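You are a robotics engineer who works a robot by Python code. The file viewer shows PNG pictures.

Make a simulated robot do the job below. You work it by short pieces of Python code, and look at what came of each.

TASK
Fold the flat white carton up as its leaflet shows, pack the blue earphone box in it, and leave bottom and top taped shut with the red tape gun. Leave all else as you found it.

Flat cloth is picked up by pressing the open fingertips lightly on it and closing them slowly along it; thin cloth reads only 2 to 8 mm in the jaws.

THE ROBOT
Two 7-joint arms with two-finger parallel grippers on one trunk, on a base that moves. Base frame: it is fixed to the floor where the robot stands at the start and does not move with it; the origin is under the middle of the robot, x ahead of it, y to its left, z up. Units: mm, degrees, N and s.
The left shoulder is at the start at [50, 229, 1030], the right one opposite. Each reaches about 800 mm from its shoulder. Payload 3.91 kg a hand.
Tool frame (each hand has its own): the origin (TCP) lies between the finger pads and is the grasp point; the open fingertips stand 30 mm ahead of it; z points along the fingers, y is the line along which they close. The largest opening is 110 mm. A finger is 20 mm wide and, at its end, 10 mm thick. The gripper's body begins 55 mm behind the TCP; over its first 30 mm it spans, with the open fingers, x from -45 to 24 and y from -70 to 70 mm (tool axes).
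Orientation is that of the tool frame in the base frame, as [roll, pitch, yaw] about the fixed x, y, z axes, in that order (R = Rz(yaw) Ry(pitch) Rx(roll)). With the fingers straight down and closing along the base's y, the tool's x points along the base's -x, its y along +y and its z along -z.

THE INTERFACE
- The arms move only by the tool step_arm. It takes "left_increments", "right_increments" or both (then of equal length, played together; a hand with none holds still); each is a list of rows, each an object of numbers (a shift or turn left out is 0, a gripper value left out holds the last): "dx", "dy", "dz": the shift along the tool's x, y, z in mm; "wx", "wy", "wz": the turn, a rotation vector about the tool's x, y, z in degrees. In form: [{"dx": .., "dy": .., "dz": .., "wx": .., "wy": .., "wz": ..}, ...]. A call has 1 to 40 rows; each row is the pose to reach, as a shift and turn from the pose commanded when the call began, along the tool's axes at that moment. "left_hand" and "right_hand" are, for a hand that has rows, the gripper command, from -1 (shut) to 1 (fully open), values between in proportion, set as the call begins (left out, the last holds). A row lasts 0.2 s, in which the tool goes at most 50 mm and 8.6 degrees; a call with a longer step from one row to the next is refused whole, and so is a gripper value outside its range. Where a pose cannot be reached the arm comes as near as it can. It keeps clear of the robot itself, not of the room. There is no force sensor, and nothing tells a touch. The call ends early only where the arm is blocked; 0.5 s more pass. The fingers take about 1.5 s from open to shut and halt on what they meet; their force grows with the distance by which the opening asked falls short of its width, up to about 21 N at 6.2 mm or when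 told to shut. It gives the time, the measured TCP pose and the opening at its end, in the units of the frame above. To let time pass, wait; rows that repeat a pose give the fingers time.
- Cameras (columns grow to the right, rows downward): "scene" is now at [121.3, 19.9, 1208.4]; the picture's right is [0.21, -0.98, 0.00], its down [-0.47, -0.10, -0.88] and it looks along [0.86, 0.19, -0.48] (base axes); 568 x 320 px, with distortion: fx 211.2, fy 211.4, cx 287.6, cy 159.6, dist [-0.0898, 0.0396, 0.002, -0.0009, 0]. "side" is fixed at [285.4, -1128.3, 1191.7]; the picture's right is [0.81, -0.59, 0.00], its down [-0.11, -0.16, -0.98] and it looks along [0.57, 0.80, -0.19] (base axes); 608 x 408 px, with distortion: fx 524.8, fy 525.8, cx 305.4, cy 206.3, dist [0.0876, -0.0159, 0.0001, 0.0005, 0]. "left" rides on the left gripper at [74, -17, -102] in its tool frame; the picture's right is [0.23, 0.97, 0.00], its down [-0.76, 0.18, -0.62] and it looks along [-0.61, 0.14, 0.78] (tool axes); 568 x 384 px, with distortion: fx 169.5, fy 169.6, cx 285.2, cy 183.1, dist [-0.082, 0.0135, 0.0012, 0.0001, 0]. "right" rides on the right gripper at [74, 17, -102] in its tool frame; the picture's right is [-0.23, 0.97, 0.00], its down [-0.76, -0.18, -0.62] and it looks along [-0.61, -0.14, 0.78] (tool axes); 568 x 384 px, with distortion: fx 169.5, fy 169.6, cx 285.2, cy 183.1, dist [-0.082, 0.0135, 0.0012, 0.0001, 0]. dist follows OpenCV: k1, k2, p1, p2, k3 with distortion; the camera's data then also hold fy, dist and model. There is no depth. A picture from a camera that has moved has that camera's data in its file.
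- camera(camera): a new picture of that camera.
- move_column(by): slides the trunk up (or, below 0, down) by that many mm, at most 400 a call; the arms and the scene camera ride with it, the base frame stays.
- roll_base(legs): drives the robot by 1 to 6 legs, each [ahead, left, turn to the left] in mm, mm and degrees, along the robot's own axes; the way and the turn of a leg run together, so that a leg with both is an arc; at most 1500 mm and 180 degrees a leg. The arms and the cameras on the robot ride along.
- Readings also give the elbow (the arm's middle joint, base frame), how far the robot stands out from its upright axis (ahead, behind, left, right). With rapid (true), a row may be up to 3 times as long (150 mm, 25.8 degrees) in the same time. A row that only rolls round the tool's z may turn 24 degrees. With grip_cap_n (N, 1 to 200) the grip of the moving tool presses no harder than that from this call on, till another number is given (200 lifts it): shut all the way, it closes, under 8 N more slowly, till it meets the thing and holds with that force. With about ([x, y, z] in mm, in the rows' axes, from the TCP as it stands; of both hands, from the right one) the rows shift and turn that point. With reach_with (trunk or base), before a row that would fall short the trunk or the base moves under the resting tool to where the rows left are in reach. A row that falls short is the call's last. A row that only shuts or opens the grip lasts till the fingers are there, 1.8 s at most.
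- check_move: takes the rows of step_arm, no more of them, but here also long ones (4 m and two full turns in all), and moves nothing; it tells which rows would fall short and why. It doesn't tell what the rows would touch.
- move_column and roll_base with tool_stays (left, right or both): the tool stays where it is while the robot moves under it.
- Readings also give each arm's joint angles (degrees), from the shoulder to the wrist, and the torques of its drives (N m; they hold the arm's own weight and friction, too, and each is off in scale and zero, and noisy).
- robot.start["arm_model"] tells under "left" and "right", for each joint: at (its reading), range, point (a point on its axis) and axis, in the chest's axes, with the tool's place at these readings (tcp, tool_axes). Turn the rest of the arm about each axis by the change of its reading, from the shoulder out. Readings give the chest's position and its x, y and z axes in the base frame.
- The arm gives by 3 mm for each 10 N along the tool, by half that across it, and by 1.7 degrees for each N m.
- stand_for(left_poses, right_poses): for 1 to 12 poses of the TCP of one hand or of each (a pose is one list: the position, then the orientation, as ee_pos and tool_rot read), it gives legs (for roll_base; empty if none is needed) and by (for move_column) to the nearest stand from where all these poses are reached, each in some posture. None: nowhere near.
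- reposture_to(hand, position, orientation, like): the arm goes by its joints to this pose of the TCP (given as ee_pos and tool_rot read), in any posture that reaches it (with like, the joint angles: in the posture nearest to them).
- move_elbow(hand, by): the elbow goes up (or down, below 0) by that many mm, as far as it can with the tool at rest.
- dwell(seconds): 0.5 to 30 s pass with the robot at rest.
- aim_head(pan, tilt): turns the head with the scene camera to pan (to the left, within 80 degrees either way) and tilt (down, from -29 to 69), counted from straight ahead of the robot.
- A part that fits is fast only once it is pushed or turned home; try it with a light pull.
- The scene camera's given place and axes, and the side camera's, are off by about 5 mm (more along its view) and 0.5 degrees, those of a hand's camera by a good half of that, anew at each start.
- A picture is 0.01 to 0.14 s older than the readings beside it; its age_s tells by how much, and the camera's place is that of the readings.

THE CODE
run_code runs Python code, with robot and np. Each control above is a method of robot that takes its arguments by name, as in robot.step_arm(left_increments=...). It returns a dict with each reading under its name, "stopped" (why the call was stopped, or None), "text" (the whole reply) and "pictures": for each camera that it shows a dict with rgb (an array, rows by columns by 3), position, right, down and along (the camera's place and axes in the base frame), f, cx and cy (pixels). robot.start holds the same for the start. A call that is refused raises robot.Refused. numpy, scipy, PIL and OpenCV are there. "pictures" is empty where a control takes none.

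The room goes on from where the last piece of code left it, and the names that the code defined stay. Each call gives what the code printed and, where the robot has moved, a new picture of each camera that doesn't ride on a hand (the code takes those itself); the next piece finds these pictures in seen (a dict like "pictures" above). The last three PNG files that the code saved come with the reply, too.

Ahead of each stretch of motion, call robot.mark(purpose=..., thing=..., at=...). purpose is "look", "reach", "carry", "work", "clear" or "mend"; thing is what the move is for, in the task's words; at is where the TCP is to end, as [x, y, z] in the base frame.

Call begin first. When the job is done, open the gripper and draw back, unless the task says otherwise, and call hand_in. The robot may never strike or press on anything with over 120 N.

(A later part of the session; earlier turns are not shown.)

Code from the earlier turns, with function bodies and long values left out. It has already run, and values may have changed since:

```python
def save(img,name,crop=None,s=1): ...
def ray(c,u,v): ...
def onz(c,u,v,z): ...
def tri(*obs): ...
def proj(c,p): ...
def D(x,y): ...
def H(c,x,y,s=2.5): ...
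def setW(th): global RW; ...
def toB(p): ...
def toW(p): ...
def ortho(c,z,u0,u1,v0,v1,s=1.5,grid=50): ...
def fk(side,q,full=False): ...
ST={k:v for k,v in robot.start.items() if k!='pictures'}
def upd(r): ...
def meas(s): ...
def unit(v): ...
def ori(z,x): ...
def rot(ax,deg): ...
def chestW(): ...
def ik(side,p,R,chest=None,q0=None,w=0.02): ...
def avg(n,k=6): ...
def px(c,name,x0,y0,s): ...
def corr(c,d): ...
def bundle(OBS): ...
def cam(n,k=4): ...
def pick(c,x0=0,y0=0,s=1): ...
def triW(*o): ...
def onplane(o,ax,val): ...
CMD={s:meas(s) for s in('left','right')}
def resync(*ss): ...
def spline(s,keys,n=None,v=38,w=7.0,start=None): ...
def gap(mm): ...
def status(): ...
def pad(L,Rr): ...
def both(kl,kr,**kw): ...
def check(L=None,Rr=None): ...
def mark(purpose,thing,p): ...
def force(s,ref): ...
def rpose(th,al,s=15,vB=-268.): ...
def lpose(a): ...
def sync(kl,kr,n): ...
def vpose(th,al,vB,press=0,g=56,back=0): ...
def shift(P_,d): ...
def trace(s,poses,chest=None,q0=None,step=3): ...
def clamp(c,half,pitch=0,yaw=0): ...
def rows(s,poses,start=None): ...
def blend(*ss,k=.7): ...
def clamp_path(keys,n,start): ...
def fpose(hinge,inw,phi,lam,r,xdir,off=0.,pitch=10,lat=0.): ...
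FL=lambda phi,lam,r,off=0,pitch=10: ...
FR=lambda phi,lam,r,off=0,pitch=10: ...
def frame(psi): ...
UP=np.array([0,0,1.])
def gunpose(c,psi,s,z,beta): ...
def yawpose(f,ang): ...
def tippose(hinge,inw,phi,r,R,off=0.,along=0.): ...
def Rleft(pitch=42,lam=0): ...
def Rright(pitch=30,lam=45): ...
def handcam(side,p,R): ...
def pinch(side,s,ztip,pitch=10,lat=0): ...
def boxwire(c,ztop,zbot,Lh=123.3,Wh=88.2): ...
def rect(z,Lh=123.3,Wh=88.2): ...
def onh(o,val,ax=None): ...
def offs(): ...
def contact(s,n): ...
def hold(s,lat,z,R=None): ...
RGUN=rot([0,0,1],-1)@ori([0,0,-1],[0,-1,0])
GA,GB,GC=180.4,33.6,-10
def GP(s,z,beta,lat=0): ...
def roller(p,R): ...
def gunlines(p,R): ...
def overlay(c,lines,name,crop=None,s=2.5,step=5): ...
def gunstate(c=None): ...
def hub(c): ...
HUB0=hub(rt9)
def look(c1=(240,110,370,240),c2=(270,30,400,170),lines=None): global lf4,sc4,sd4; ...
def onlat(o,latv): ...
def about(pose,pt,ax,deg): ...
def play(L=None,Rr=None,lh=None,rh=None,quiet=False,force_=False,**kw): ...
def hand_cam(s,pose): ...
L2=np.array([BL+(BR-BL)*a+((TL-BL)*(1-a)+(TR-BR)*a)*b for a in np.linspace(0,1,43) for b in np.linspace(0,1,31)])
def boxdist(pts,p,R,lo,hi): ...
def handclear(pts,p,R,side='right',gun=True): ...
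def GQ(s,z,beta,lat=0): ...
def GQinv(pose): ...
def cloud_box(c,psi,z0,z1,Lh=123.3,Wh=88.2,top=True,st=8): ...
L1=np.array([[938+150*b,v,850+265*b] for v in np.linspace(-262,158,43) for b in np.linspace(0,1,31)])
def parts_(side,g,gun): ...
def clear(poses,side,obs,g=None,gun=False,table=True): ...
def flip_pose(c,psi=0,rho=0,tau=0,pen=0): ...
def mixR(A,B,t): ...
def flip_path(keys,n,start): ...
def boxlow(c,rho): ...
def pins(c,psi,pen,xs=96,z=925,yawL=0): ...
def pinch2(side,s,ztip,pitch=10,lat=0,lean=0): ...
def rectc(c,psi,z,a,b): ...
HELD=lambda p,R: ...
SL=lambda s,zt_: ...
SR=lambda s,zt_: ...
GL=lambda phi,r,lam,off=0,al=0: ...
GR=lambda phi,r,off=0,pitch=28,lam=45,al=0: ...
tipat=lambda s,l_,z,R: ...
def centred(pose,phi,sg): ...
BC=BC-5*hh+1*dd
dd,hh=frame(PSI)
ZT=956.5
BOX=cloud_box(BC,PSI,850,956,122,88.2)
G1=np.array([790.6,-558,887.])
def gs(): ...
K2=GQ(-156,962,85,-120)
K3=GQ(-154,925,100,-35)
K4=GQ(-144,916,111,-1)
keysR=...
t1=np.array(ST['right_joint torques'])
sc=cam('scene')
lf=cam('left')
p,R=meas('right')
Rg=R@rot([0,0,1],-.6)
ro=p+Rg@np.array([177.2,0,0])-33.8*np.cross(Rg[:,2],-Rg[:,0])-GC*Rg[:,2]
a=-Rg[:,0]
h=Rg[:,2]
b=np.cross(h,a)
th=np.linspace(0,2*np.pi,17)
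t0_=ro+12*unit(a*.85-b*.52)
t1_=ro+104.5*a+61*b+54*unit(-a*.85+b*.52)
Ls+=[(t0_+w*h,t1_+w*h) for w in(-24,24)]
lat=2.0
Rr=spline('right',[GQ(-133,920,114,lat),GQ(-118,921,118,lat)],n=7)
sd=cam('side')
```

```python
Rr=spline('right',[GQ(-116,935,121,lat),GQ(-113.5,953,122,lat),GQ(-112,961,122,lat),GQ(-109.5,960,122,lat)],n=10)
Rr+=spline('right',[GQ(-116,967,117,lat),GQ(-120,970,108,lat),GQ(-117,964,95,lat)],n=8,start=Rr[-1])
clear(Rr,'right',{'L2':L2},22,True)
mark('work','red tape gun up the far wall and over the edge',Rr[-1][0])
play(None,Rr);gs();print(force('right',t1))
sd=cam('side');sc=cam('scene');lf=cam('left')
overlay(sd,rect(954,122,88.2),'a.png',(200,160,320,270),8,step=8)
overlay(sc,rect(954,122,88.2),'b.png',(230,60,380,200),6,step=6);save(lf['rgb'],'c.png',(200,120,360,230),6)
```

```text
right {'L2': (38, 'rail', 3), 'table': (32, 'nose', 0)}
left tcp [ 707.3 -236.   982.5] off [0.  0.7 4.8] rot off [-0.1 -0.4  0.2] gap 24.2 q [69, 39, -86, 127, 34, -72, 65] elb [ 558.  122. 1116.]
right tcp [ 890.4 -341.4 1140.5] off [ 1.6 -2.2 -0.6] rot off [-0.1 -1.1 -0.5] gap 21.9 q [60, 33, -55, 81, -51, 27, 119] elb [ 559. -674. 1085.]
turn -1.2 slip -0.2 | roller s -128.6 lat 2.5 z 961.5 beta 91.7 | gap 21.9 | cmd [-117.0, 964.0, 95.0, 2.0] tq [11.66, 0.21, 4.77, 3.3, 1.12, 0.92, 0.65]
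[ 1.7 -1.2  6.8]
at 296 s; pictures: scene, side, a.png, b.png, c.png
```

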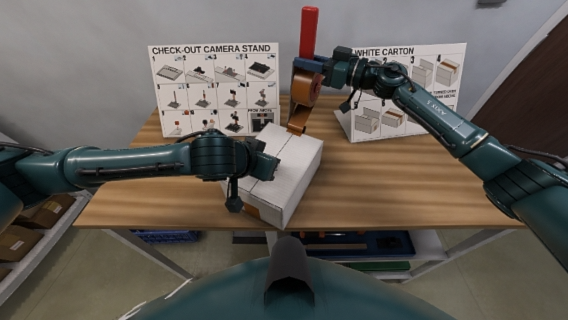

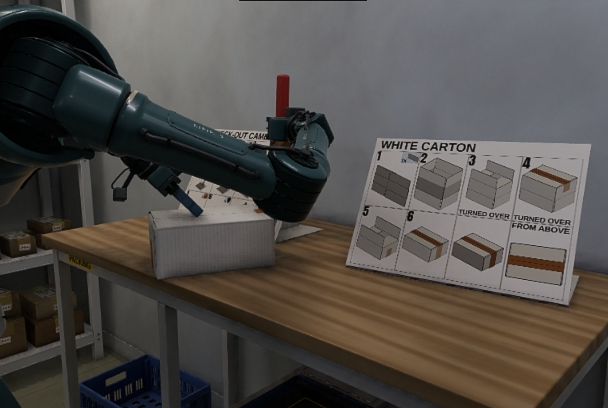

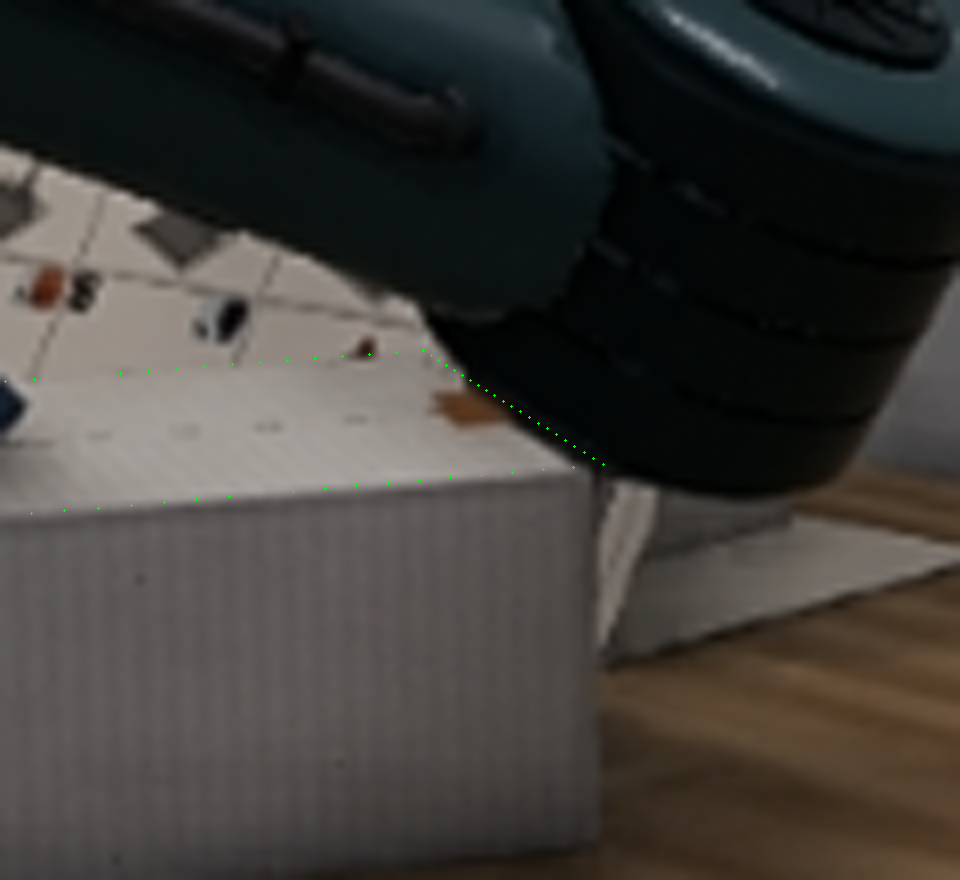

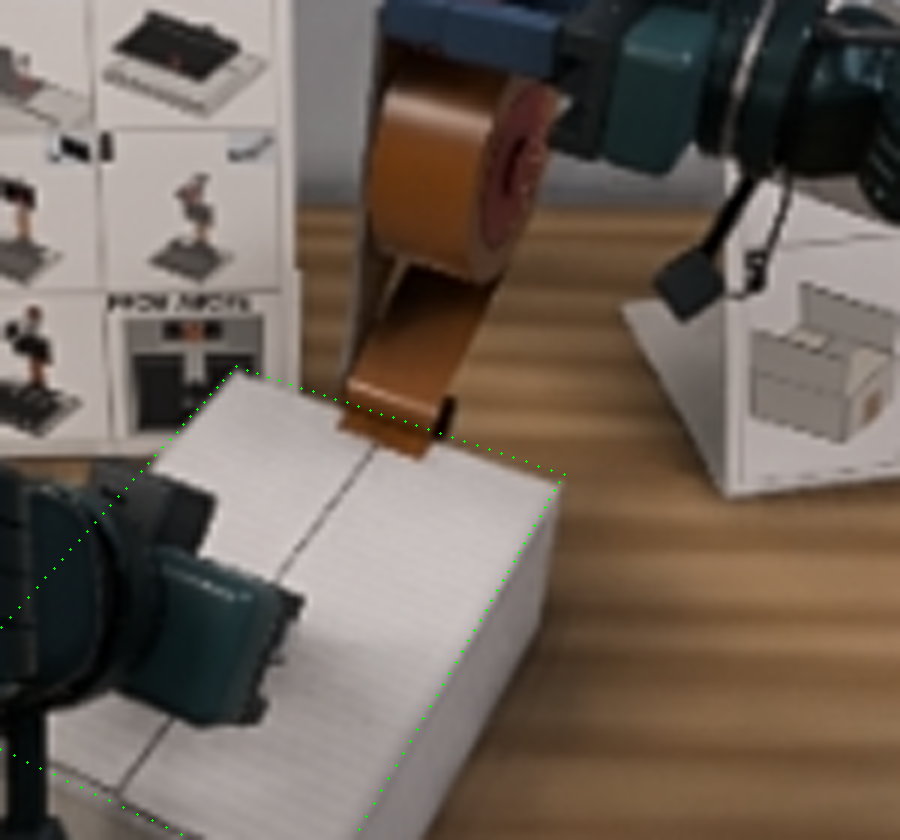

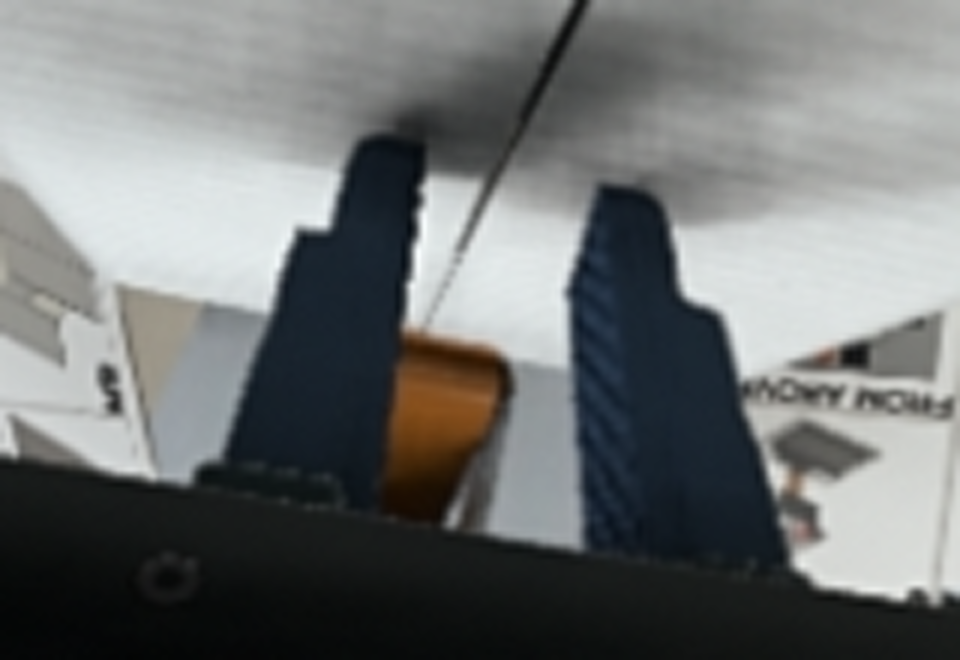

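```python
GAq=180.2;lat=1.0
Rr=spline('right',[GQ(-116,967,92,lat),GQ(-105,966,87,lat),GQ(-92,963.5,82,lat)],n=6)
mark('work','red tape gun along the top seam',GQ(-42,962.5,72,lat)[0])
play(None,Rr,quiet=True);_,_,s_,z_=gs();assert s_>-104
play(None,spline('right',[GQ(-42,962.5,72,lat)],n=5));gs();print(force('right',t1))
sd=cam('side');sc=cam('scene');lf=cam('left')
overlay(sd,rect(954,122,88.2),'a.png',(140,140,300,280),6,step=8)
overlay(sc,rect(954,122,88.2),'b.png',(230,60,380,200),6,step=6);save(lf['rgb'],'c.png',(200,100,360,230),6)
```

```text
turn -0.5 slip -0.3 | roller s -95.0 lat 2.3 z 967.2 beta 80.2 | gap 21.9 | cmd [-92.0, 963.5, 82.0, 1.0] tq [9.71, 2.24, 4.3, 0.74, 0.18, 0.48, 0.14]
left tcp [ 707.2 -236.1  982.5] off [-0.1  0.7  4.8] rot off [-0.1 -0.5  0.2] gap 24.2 q [69, 39, -86, 126, 34, -72, 65] elb [ 558.  122. 1116.]
right tcp [ 755.6 -273.  1146.5] off [-1.4 -0.2 -0.2] rot off [ 0.2 -1.2 -0.3] gap 21.9 q [92, 43, -104, 114, -59, -16, 126] elb [ 557. -716. 1209.]
turn -0.7 slip -0.1 | roller s -48.7 lat 2.5 z 966.0 beta 69.3 | gap 21.9 | cmd [-42.0, 962.5, 72.0, 1.0] tq [7.32, 0.04, 3.61, -0.19, 0.4, 0.56, 0.5]
[-13.  -10.6  14.8]
at 299 s; pictures: scene, side, a.png, b.png, c.png
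```

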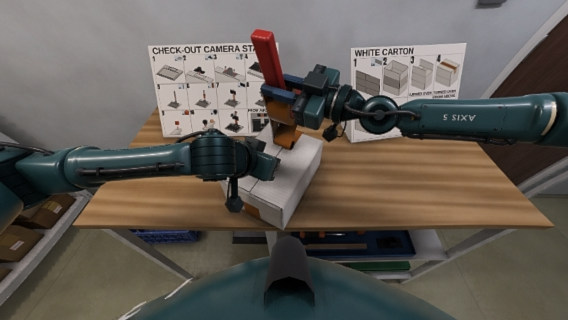

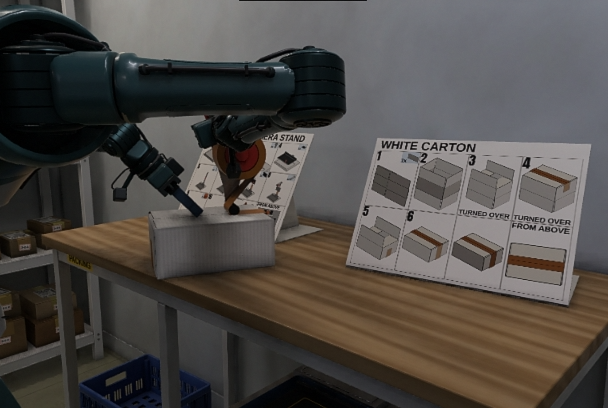

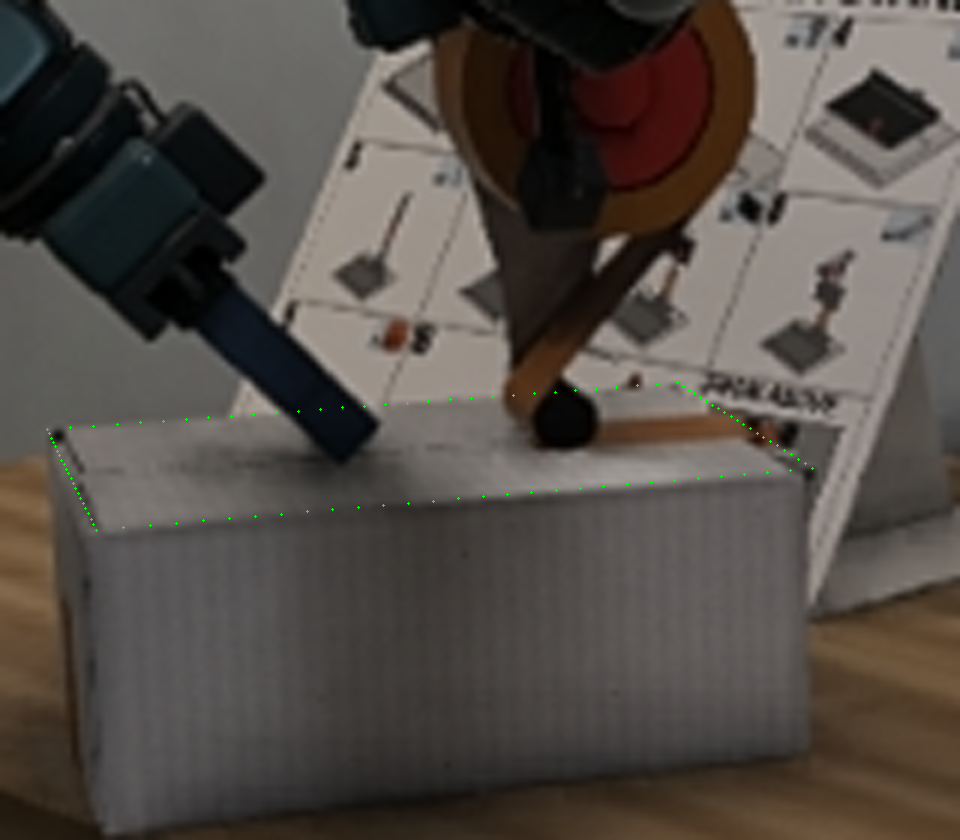

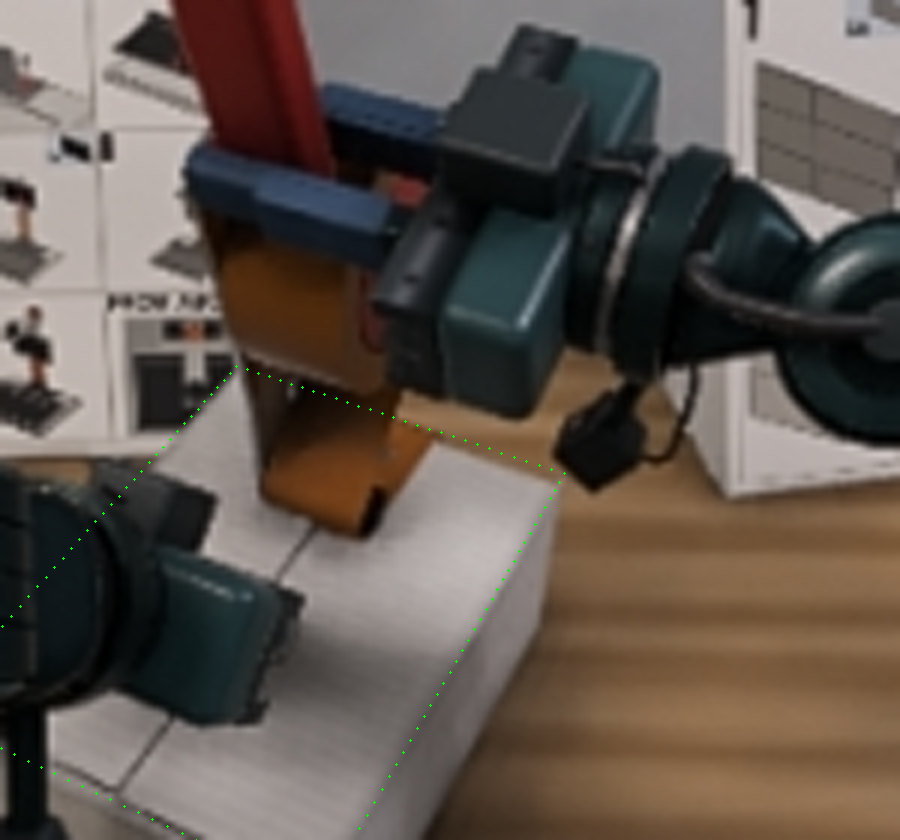

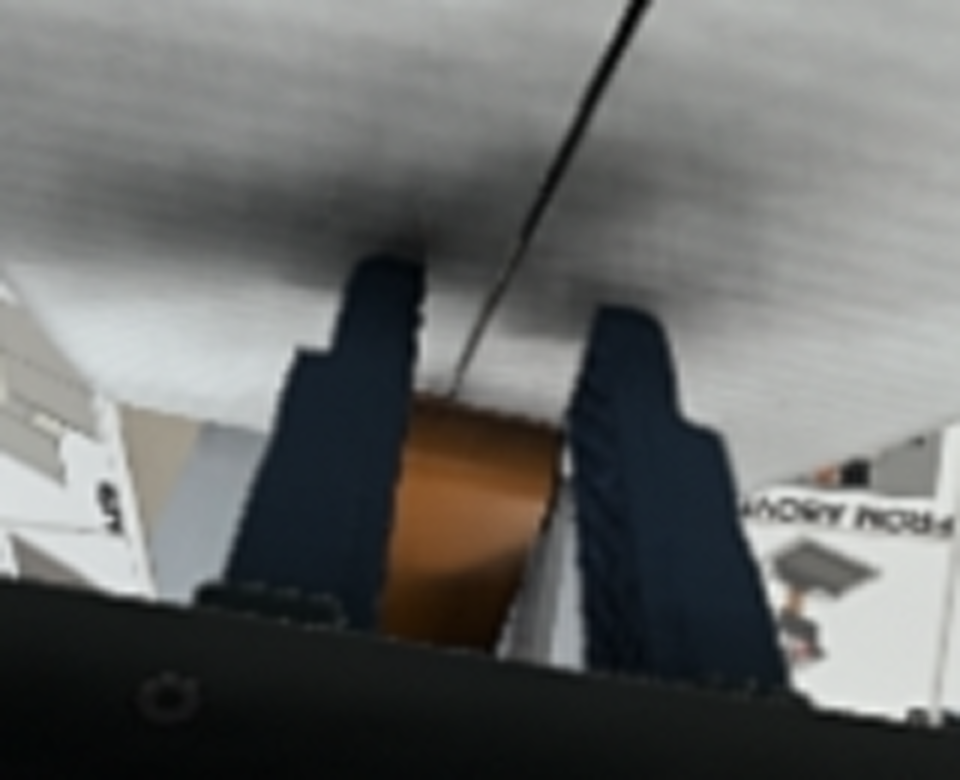

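```python
RHo=Rleft(20,45)
kl=[hold(31.5,.5,ZT+4),hold(30,25,ZT+16,Rleft(36,12)),hold(22,60,ZT+16,Rleft(23,39)),hold(20,66,ZT+9,RHo)]
Ll=sync(kl,None,[2,3,4,2])[0]
for P_,nm in((GQ(134,940,19,lat),'wall'),(GQ(144,957,33,lat),'corner'),(GQ(134,905,18,lat),'low'),(GQ(138,905,50,lat),'cut')):
    print(nm,P_[0].round(0),ik('right',*P_,chest=(168,-288,1207),w=.01))
print(ik('left',*kl[-1],chest=(168,-288,1207),w=.01),ik('right',G1,RGUN,chest=(168,-288,1207),w=.01))
mark('reach','white carton, to steady it',hold(20,66,ZT,RHo)[0])
play(Ll[:2],None,quiet=True);play(Ll[2:],None,lh=0);gs()
pr0=meas('right')[0]
r=upd(robot.roll_base(legs=[[-100,0,0]],tool_stays='both'));print(r['stopped']);status();print(chestW()[0]);gs()
sd=cam('side');sc=cam('scene');lf=cam('left')
overlay(sd,rect(954,122,88.2),'a.png',(140,140,300,280),6,step=8)
overlay(sc,rect(954,122,88.2),'b.png',(210,70,360,210),6,step=6)
```

```text
wall [ 481. -132. 1031.] (array([  66.,   15., -108.,  122.,  -39.,  -50.,   27.]), 0.0, 0.0, array([ 493., -581., 1077.]))
corner [ 495. -139. 1084.] (array([  78.,   16., -107.,  127.,  -29.,  -52.,   43.]), 0.0, 0.0, array([ 513., -585., 1137.]))
low [ 480. -131.  993.] (array([  58.,   16., -108.,  117.,  -46.,  -46.,   27.]), 0.0, 0.0, array([ 472., -586., 1042.]))
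cut [ 538. -161. 1066.] (array([  74.,   23., -104.,  122.,  -34.,  -40.,   63.]), 0.0, 0.0, array([ 497., -622., 1120.]))
(array([ 67.,  28., -59.,  58., 107., -76.,   1.]), 0.0, 0.0, array([ 481.,   71., 1105.])) (array([  80.,   23., -100.,   39.,  -85.,   75.,  107.]), 0.0, 0.0, array([ 507., -619., 1154.]))
left tcp [ 761.  -172.6  994.4] off [-2.1  2.3  1.4] rot off [ 0.1 -0.  -0.1] gap 0.1 q [64, 47, -69, 92, 112, -62, 13] elb [ 524.  156. 1114.]
right tcp [ 755.7 -273.  1146.5] off [-1.3 -0.1 -0.2] rot off [ 0.1 -1.3 -0.1] gap 21.9 q [92, 43, -104, 114, -59, -16, 126] elb [ 559. -714. 1210.]
turn -0.7 slip -0.2 | roller s -49.0 lat 2.5 z 966.1 beta 69.2 | gap 21.9 | cmd [-42.0, 962.5, 72.0, 1.0] tq [7.41, 0.0, 3.43, -0.77, 0.42, 0.54, 0.52]
None
left tcp [ 764.5 -175.2  994.7] off [ 1.4 -0.3  1.7] rot off [ 0.2 -0.   0. ] gap 0.1 q [71, 30, -69, 59, 115, -72, 0] elb [ 485.   78. 1122.]
right tcp [ 757.  -273.2 1148.1] off [ 0.  -0.4  1.4] rot off [ 0.3 -0.8 -0.3] gap 21.9 q [62, 30, -60, 90, -71, 18, 118] elb [ 470. -659. 1085.]
[ 170.02751462 -288.24068809 1206.2       ]
turn -0.7 slip -0.2 | roller s -48.7 lat 2.4 z 967.5 beta 69.7 | gap 21.9 | cmd [-42.0, 962.5, 72.0, 1.0] tq [9.7, 1.96, 3.7, 0.74, 0.18, 0.43, 0.23]
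at 306 s; pictures: scene, side, a.png, b.png
```

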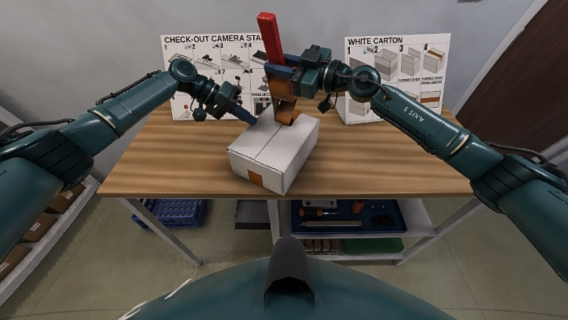

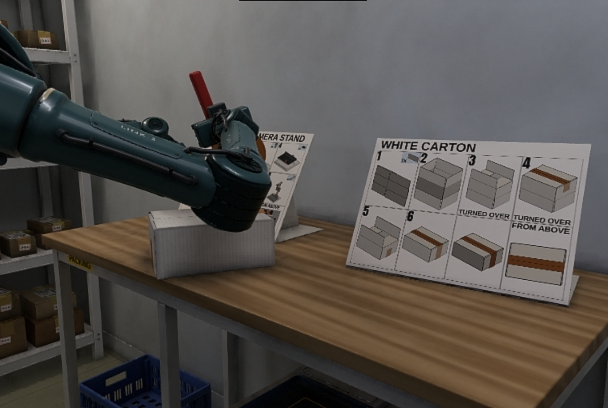

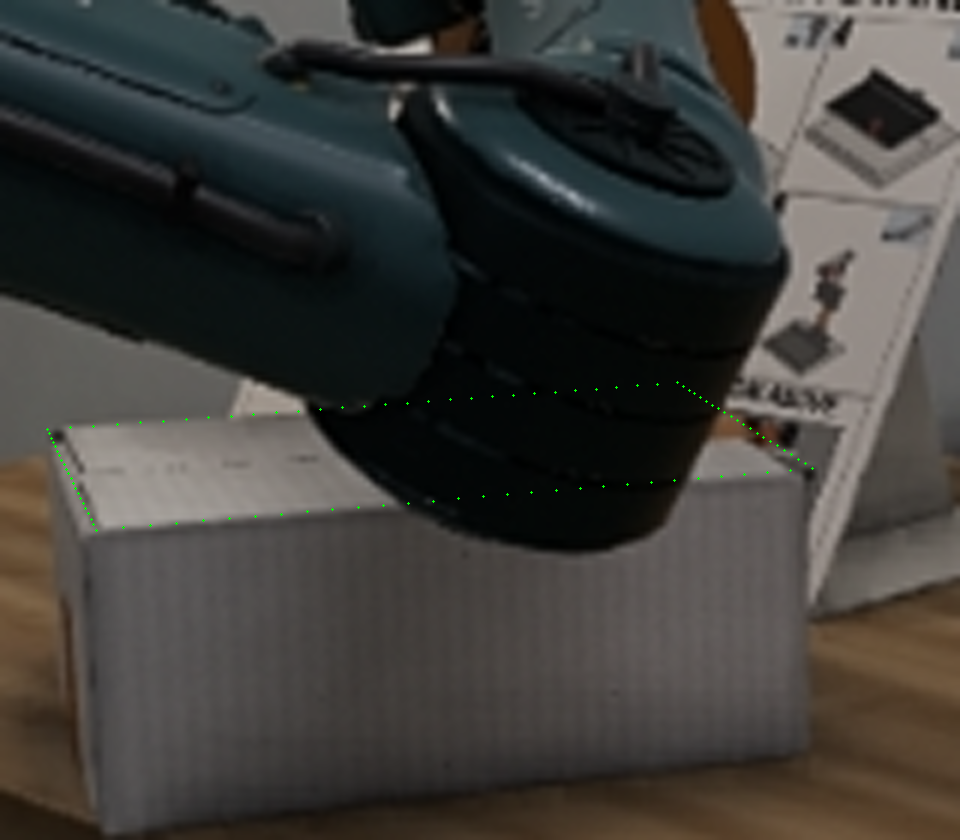

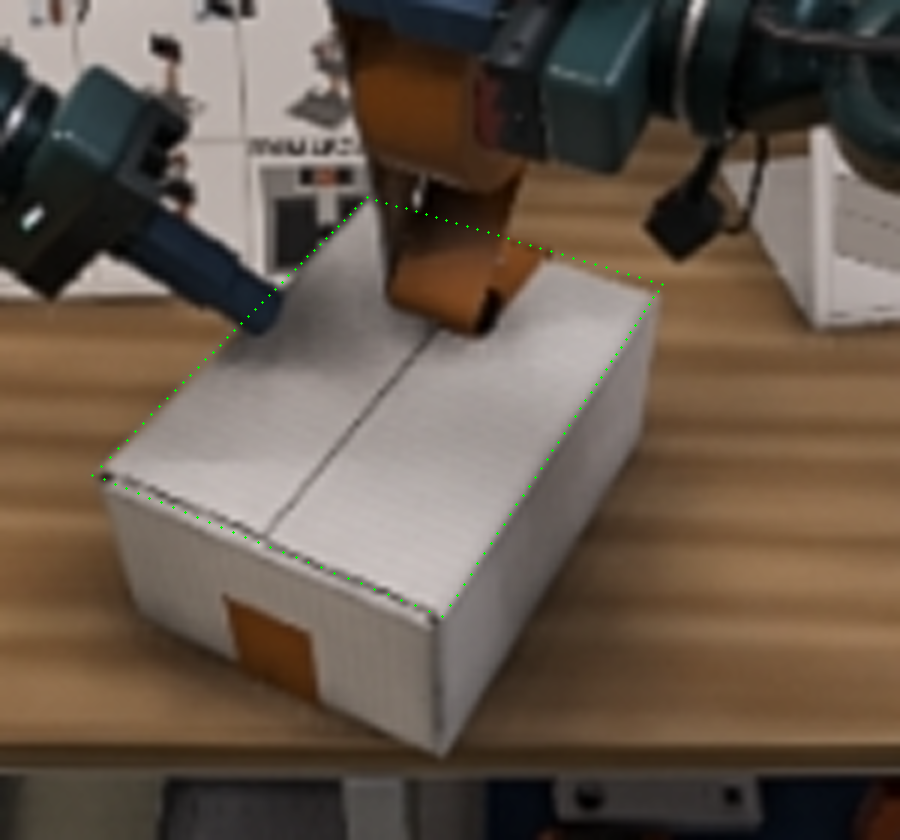

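```python
resync('left');CMD['right']=(CMD['right'][0]+[1.0,0,3.0],CMD['right'][1])
tl=np.array(ST['left_joint torques'])
Ll,Rr=sync([hold(20,66,ZT-7,RHo)],[GQ(-42,962.5,72,lat)],[3])
play(Ll,Rr);gs();print(contact('left',UP),force('left',tl))
Rr=spline('right',[GQ(5,962,67,lat),GQ(60,962,63,lat),GQ(100,962,59,lat)],v=20)
mark('work','red tape gun along the top seam',Rr[-1][0])
play(None,Rr);gs()
sd=cam('side');sc=cam('scene');lf=cam('left')
overlay(sd,rect(954,122,88.2),'a.png',(130,140,290,280),6,step=8)
overlay(sc,rect(954,122,88.2),'b.png',(210,70,360,210),6,step=6);save(lf['rgb'],'c.png',(120,0,500,230),2.6)
```

```text
left tcp [ 763.4 -174.6  981.9] off [0.3 0.4 4.9] rot off [-0.2 -0.3 -0.1] gap 0.1 q [69, 30, -68, 58, 115, -71, -2] elb [ 481.   76. 1113.]
right tcp [ 754.9 -272.6 1146.1] off [-2.   0.2 -0.6] rot off [ 0.2 -1.2 -0.3] gap 21.9 q [62, 30, -60, 90, -71, 18, 117] elb [ 469. -655. 1084.]
turn -0.7 slip -0.3 | roller s -47.8 lat 2.5 z 965.8 beta 69.3 | gap 21.9 | cmd [-42.0, 962.5, 72.0, 1.0] tq [11.7, 1.22, 5.41, 1.34, 0.22, -0.02, 0.4]
(array([ 758. , -188.6,  954.5]), np.float64(19.8), np.float64(66.4)) [0.  0.5 8.3]
left tcp [ 763.4 -174.6  981.8] off [0.3 0.4 4.8] rot off [-0.2 -0.3 -0.1] gap 0.1 q [70, 30, -69, 58, 115, -71, -2] elb [ 486.   77. 1114.]
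right tcp [ 595.7 -189.9 1134.2] off [ 0.8  0.  -1.4] rot off [-0.2 -1.9 -0.2] gap 22.1 q [102, 24, -118, 120, -38, -40, 99] elb [ 505. -629. 1259.]
turn -1.8 slip -0.4 | roller s 86.4 lat 3.1 z 968.2 beta 54.4 | gap 22.1 | cmd [100.0, 962.0, 59.0, 1.0] tq [9.52, 0.4, 4.27, 0.12, 0.5, 0.15, 0.49]
at 310 s; pictures: scene, side, a.png, b.png, c.png
```

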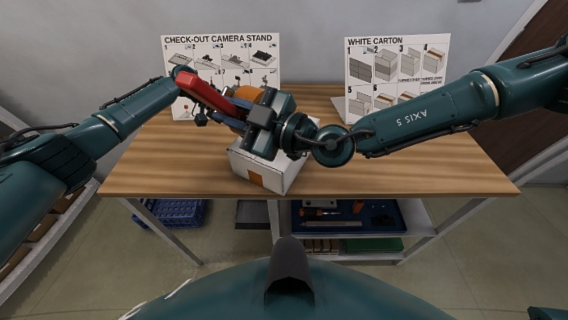

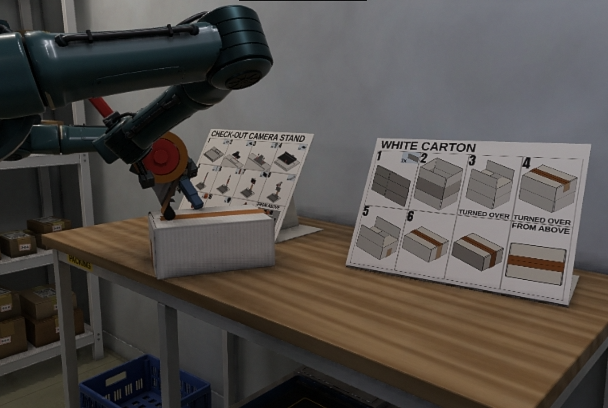

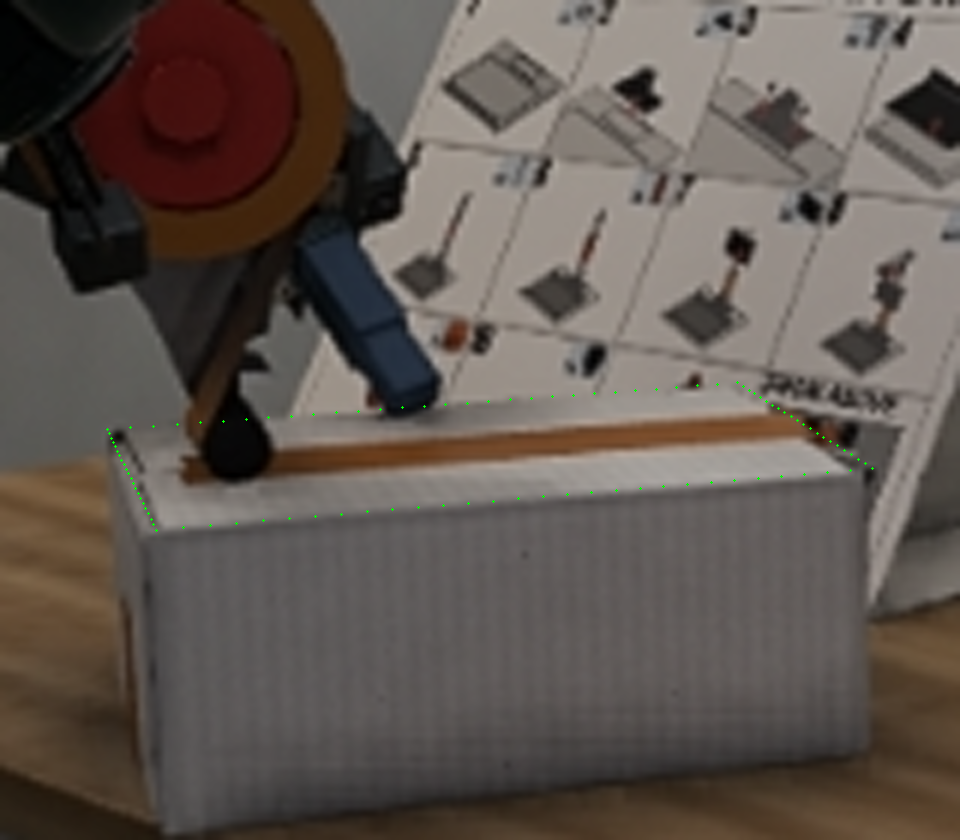

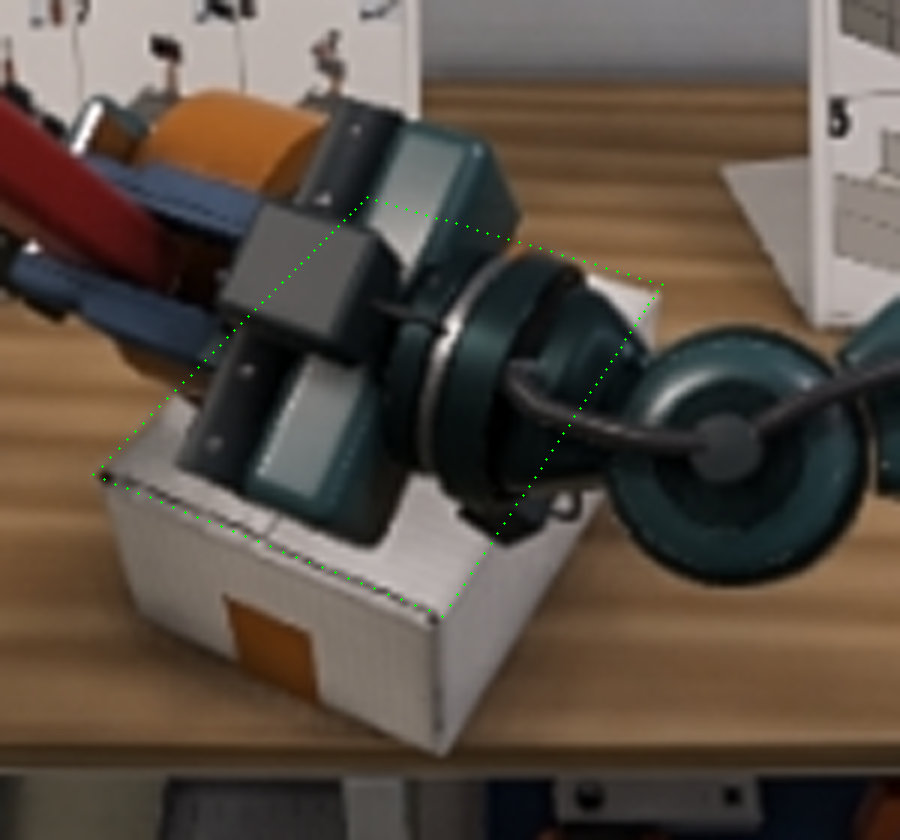

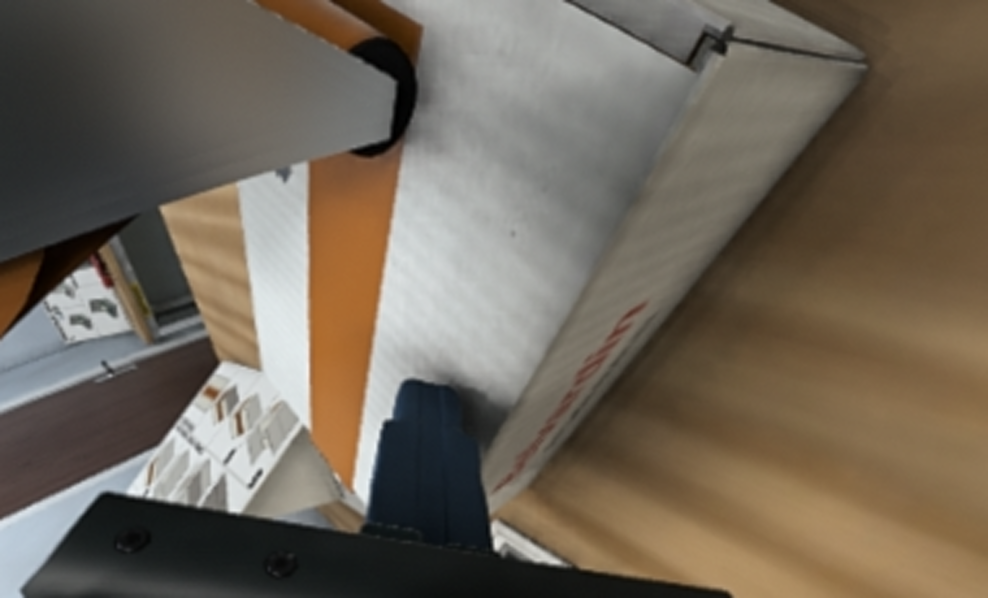

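```python
Rr=spline('right',[GQ(112,963,63,lat),GQ(126,963.5,62,lat)],n=5)
play([shift(CMD['left'],[0,0,-2.5])]*len(Rr),Rr);gs()
sd=cam('side');lf=cam('left')
overlay(sd,rect(954,122,88.2),'a.png',(120,170,220,270),9,step=8);save(lf['rgb'],'c.png',(120,0,500,230),2.6)
```

```text
left tcp [ 763.8 -173.8  979.9] off [0.7 1.1 5.4] rot off [-0.5 -0.3 -0.1] gap 0.1 q [69, 30, -69, 58, 116, -71, -2] elb [ 485.   78. 1115.]
right tcp [ 579.1 -183.  1137.8] off [-0.7 -0.8 -2.6] rot off [ 0.  -1.4 -0.5] gap 22.1 q [102, 23, -117, 123, -33, -42, 99] elb [ 507. -622. 1257.]
turn -1.8 slip -0.4 | roller s 114.8 lat 1.3 z 967.3 beta 58.0 | gap 22.1 | cmd [126.0, 963.5, 62.0, 1.0] tq [9.16, 0.01, 5.55, -0.21, 0.15, -0.02, 0.52]
at 312 s; pictures: scene, side, a.png, c.png
```

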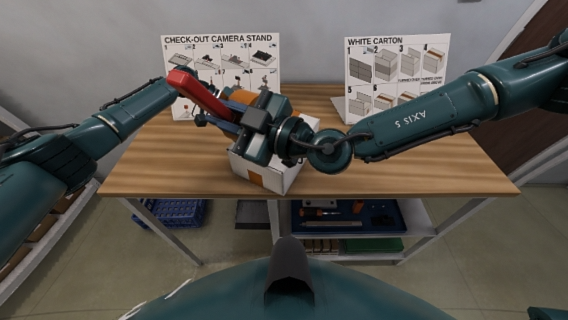

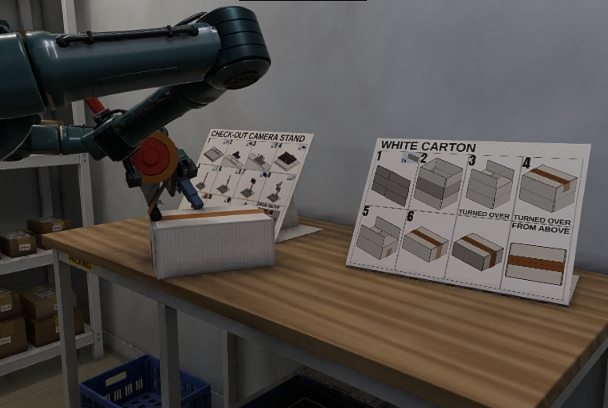

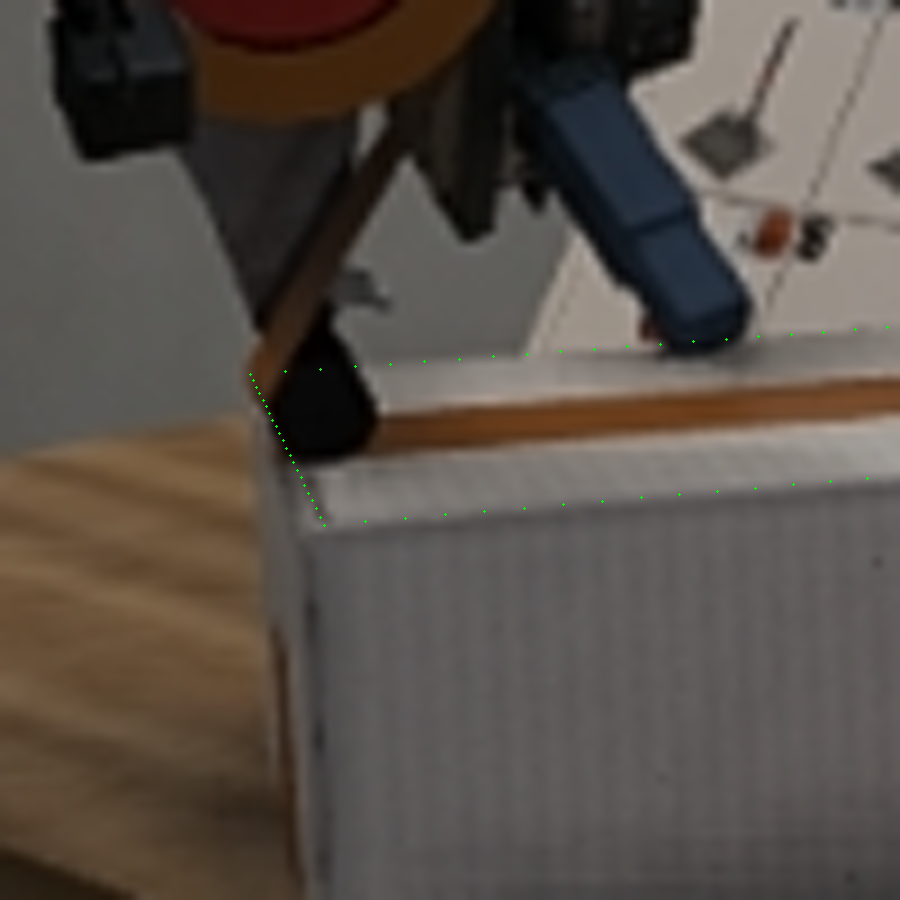

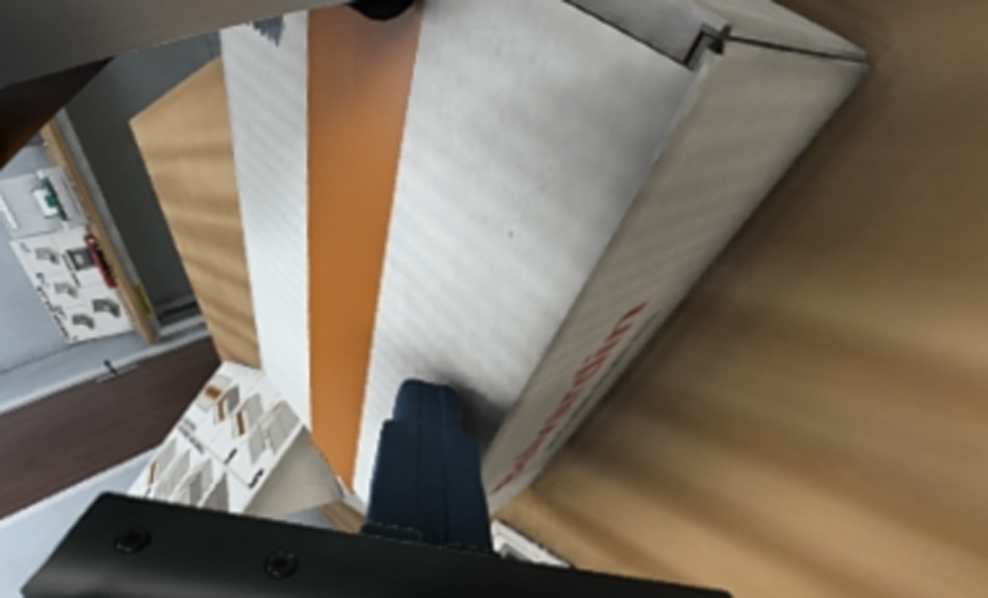

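```python
Rr=spline('right',[GQ(139,965.5,56,lat),GQ(144,963,45,lat),GQ(142,955,32,lat),GQ(136,948,23,lat),GQ(129.5,945,19,lat),GQ(129,921,18,lat)],n=14)
mark('work','red tape gun round the near edge and down the end wall',Rr[-1][0])
play(None,Rr);gs()
sd=cam('side');sc=cam('scene')
save(np.clip(sd['rgb'].astype(float)*1.8,0,255).astype(np.uint8),'a.png',(110,190,200,290),9);save(sc['rgb'],'b.png',(190,90,340,230),6)
```

```text
left tcp [ 764.4 -175.2  980. ] off [ 1.3 -0.3  5.5] rot off [-0.5 -0.6  0.2] gap 0.1 q [70, 30, -69, 58, 116, -71, -2] elb [ 483.   80. 1116.]
right tcp [ 483.2 -129.6 1004.6] off [-0.8  3.5 -4.8] rot off [0.4 0.1 0. ] gap 23.0 q [88, 0, -132, 119, -41, -70, 55] elb [ 531. -502. 1180.]
turn 3.9 slip -1.7 | roller s 136.8 lat 4.3 z 908.6 beta 21.2 | gap 23.0 | cmd [129.0, 921.0, 18.0, 1.0] tq [11.16, 2.52, 6.7, -1.06, -1.13, -1.37, -0.41]
at 315 s; pictures: scene, side, a.png, b.png
```

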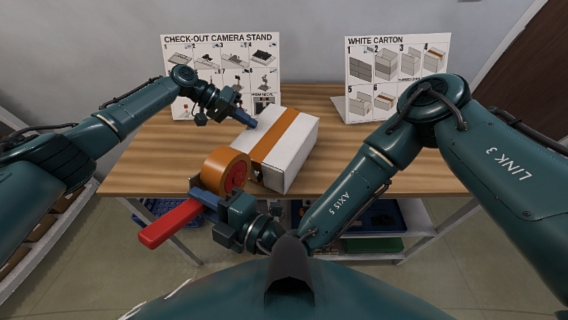

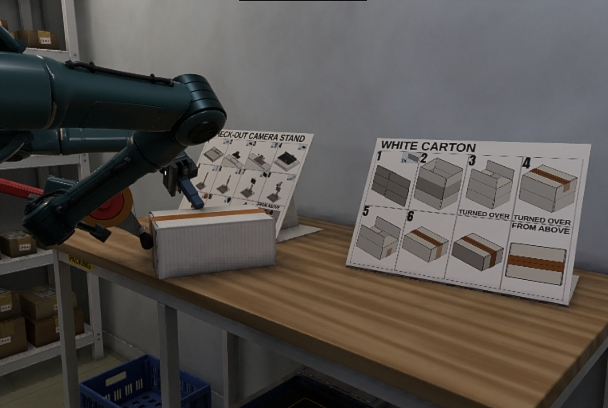

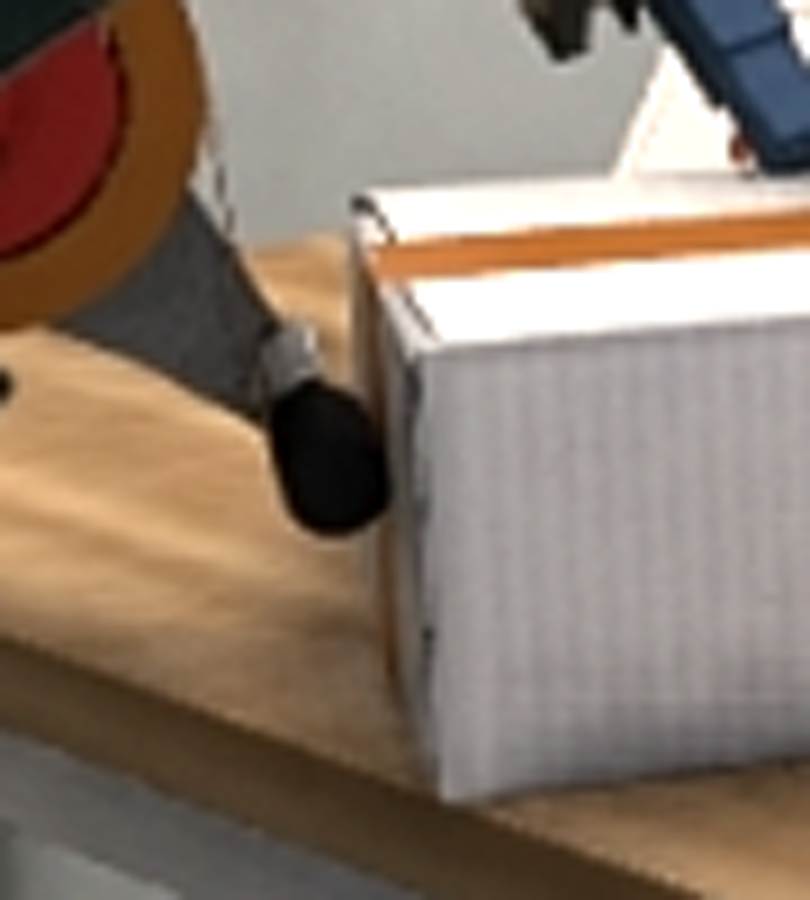

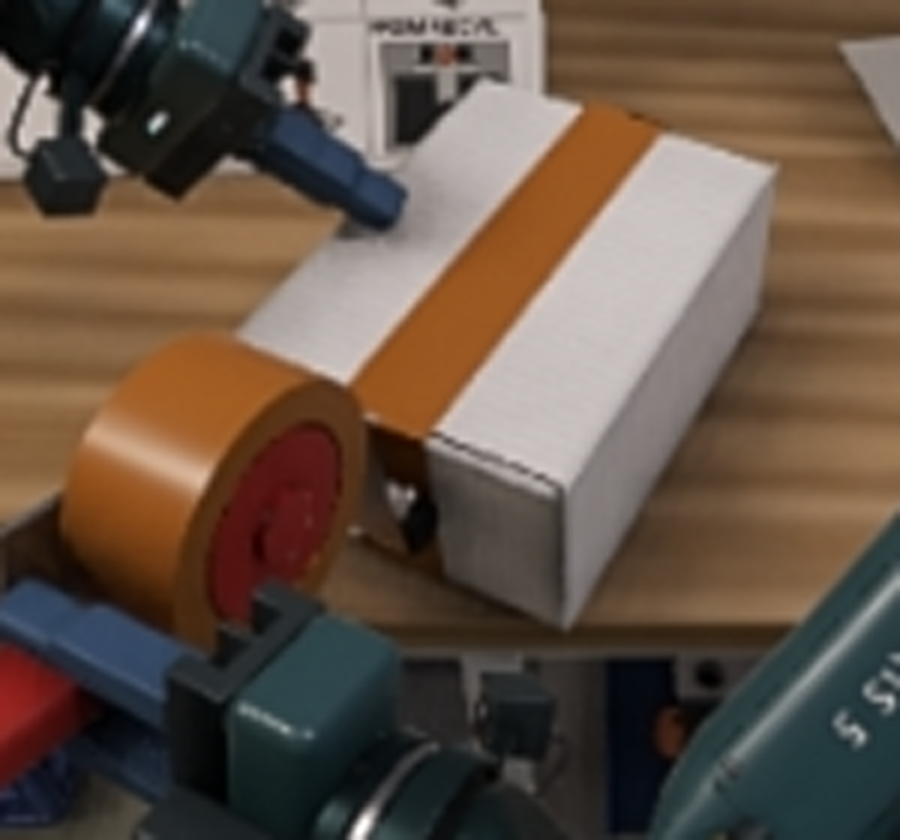

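```python
Rr=spline('right',[GQ(129,912,19,lat),GQ(131,908,34,lat),GQ(133,905,49,lat),GQ(136,905,53,lat)],n=10)
mark('work','red tape gun: cut the tape',Rr[-1][0])
play(None,Rr,quiet=True);gs()
Rr=spline('right',[GQ(160,918,55,lat)],n=3)
mark('clear','red tape gun',Rr[-1][0])
play(None,Rr);gs()
sd=cam('side');sc=cam('scene')
save(np.clip(sd['rgb'].astype(float)*1.8,0,255).astype(np.uint8),'a.png',(110,190,200,290),9);save(sc['rgb'],'b.png',(190,90,340,230),6)
```

```text
turn 1.9 slip -1.0 | roller s 135.9 lat 4.2 z 902.6 beta 53.2 | gap 22.7 | cmd [136.0, 905.0, 53.0, 1.0] tq [12.66, 0.47, 8.27, 0.54, -0.92, -0.8, -0.18]
left tcp [ 764.4 -175.2  979.9] off [ 1.3 -0.3  5.4] rot off [-0.5 -0.5  0.2] gap 0.1 q [69, 30, -69, 58, 116, -70, -3] elb [ 485.   78. 1122.]
right tcp [ 532.2 -156.8 1082.2] off [ 1.1  0.4 -4.4] rot off [-0.1 -0.8 -0.1] gap 22.2 q [89, 17, -116, 124, -35, -51, 82] elb [ 523. -592. 1195.]
turn 0.3 slip -0.7 | roller s 155.9 lat 2.6 z 917.5 beta 53.6 | gap 22.2 | cmd [160.0, 918.0, 55.0, 1.0] tq [11.26, 0.23, 8.59, 0.33, -1.26, -0.44, 0.07]
at 318 s; pictures: scene, side, a.png, b.png
```

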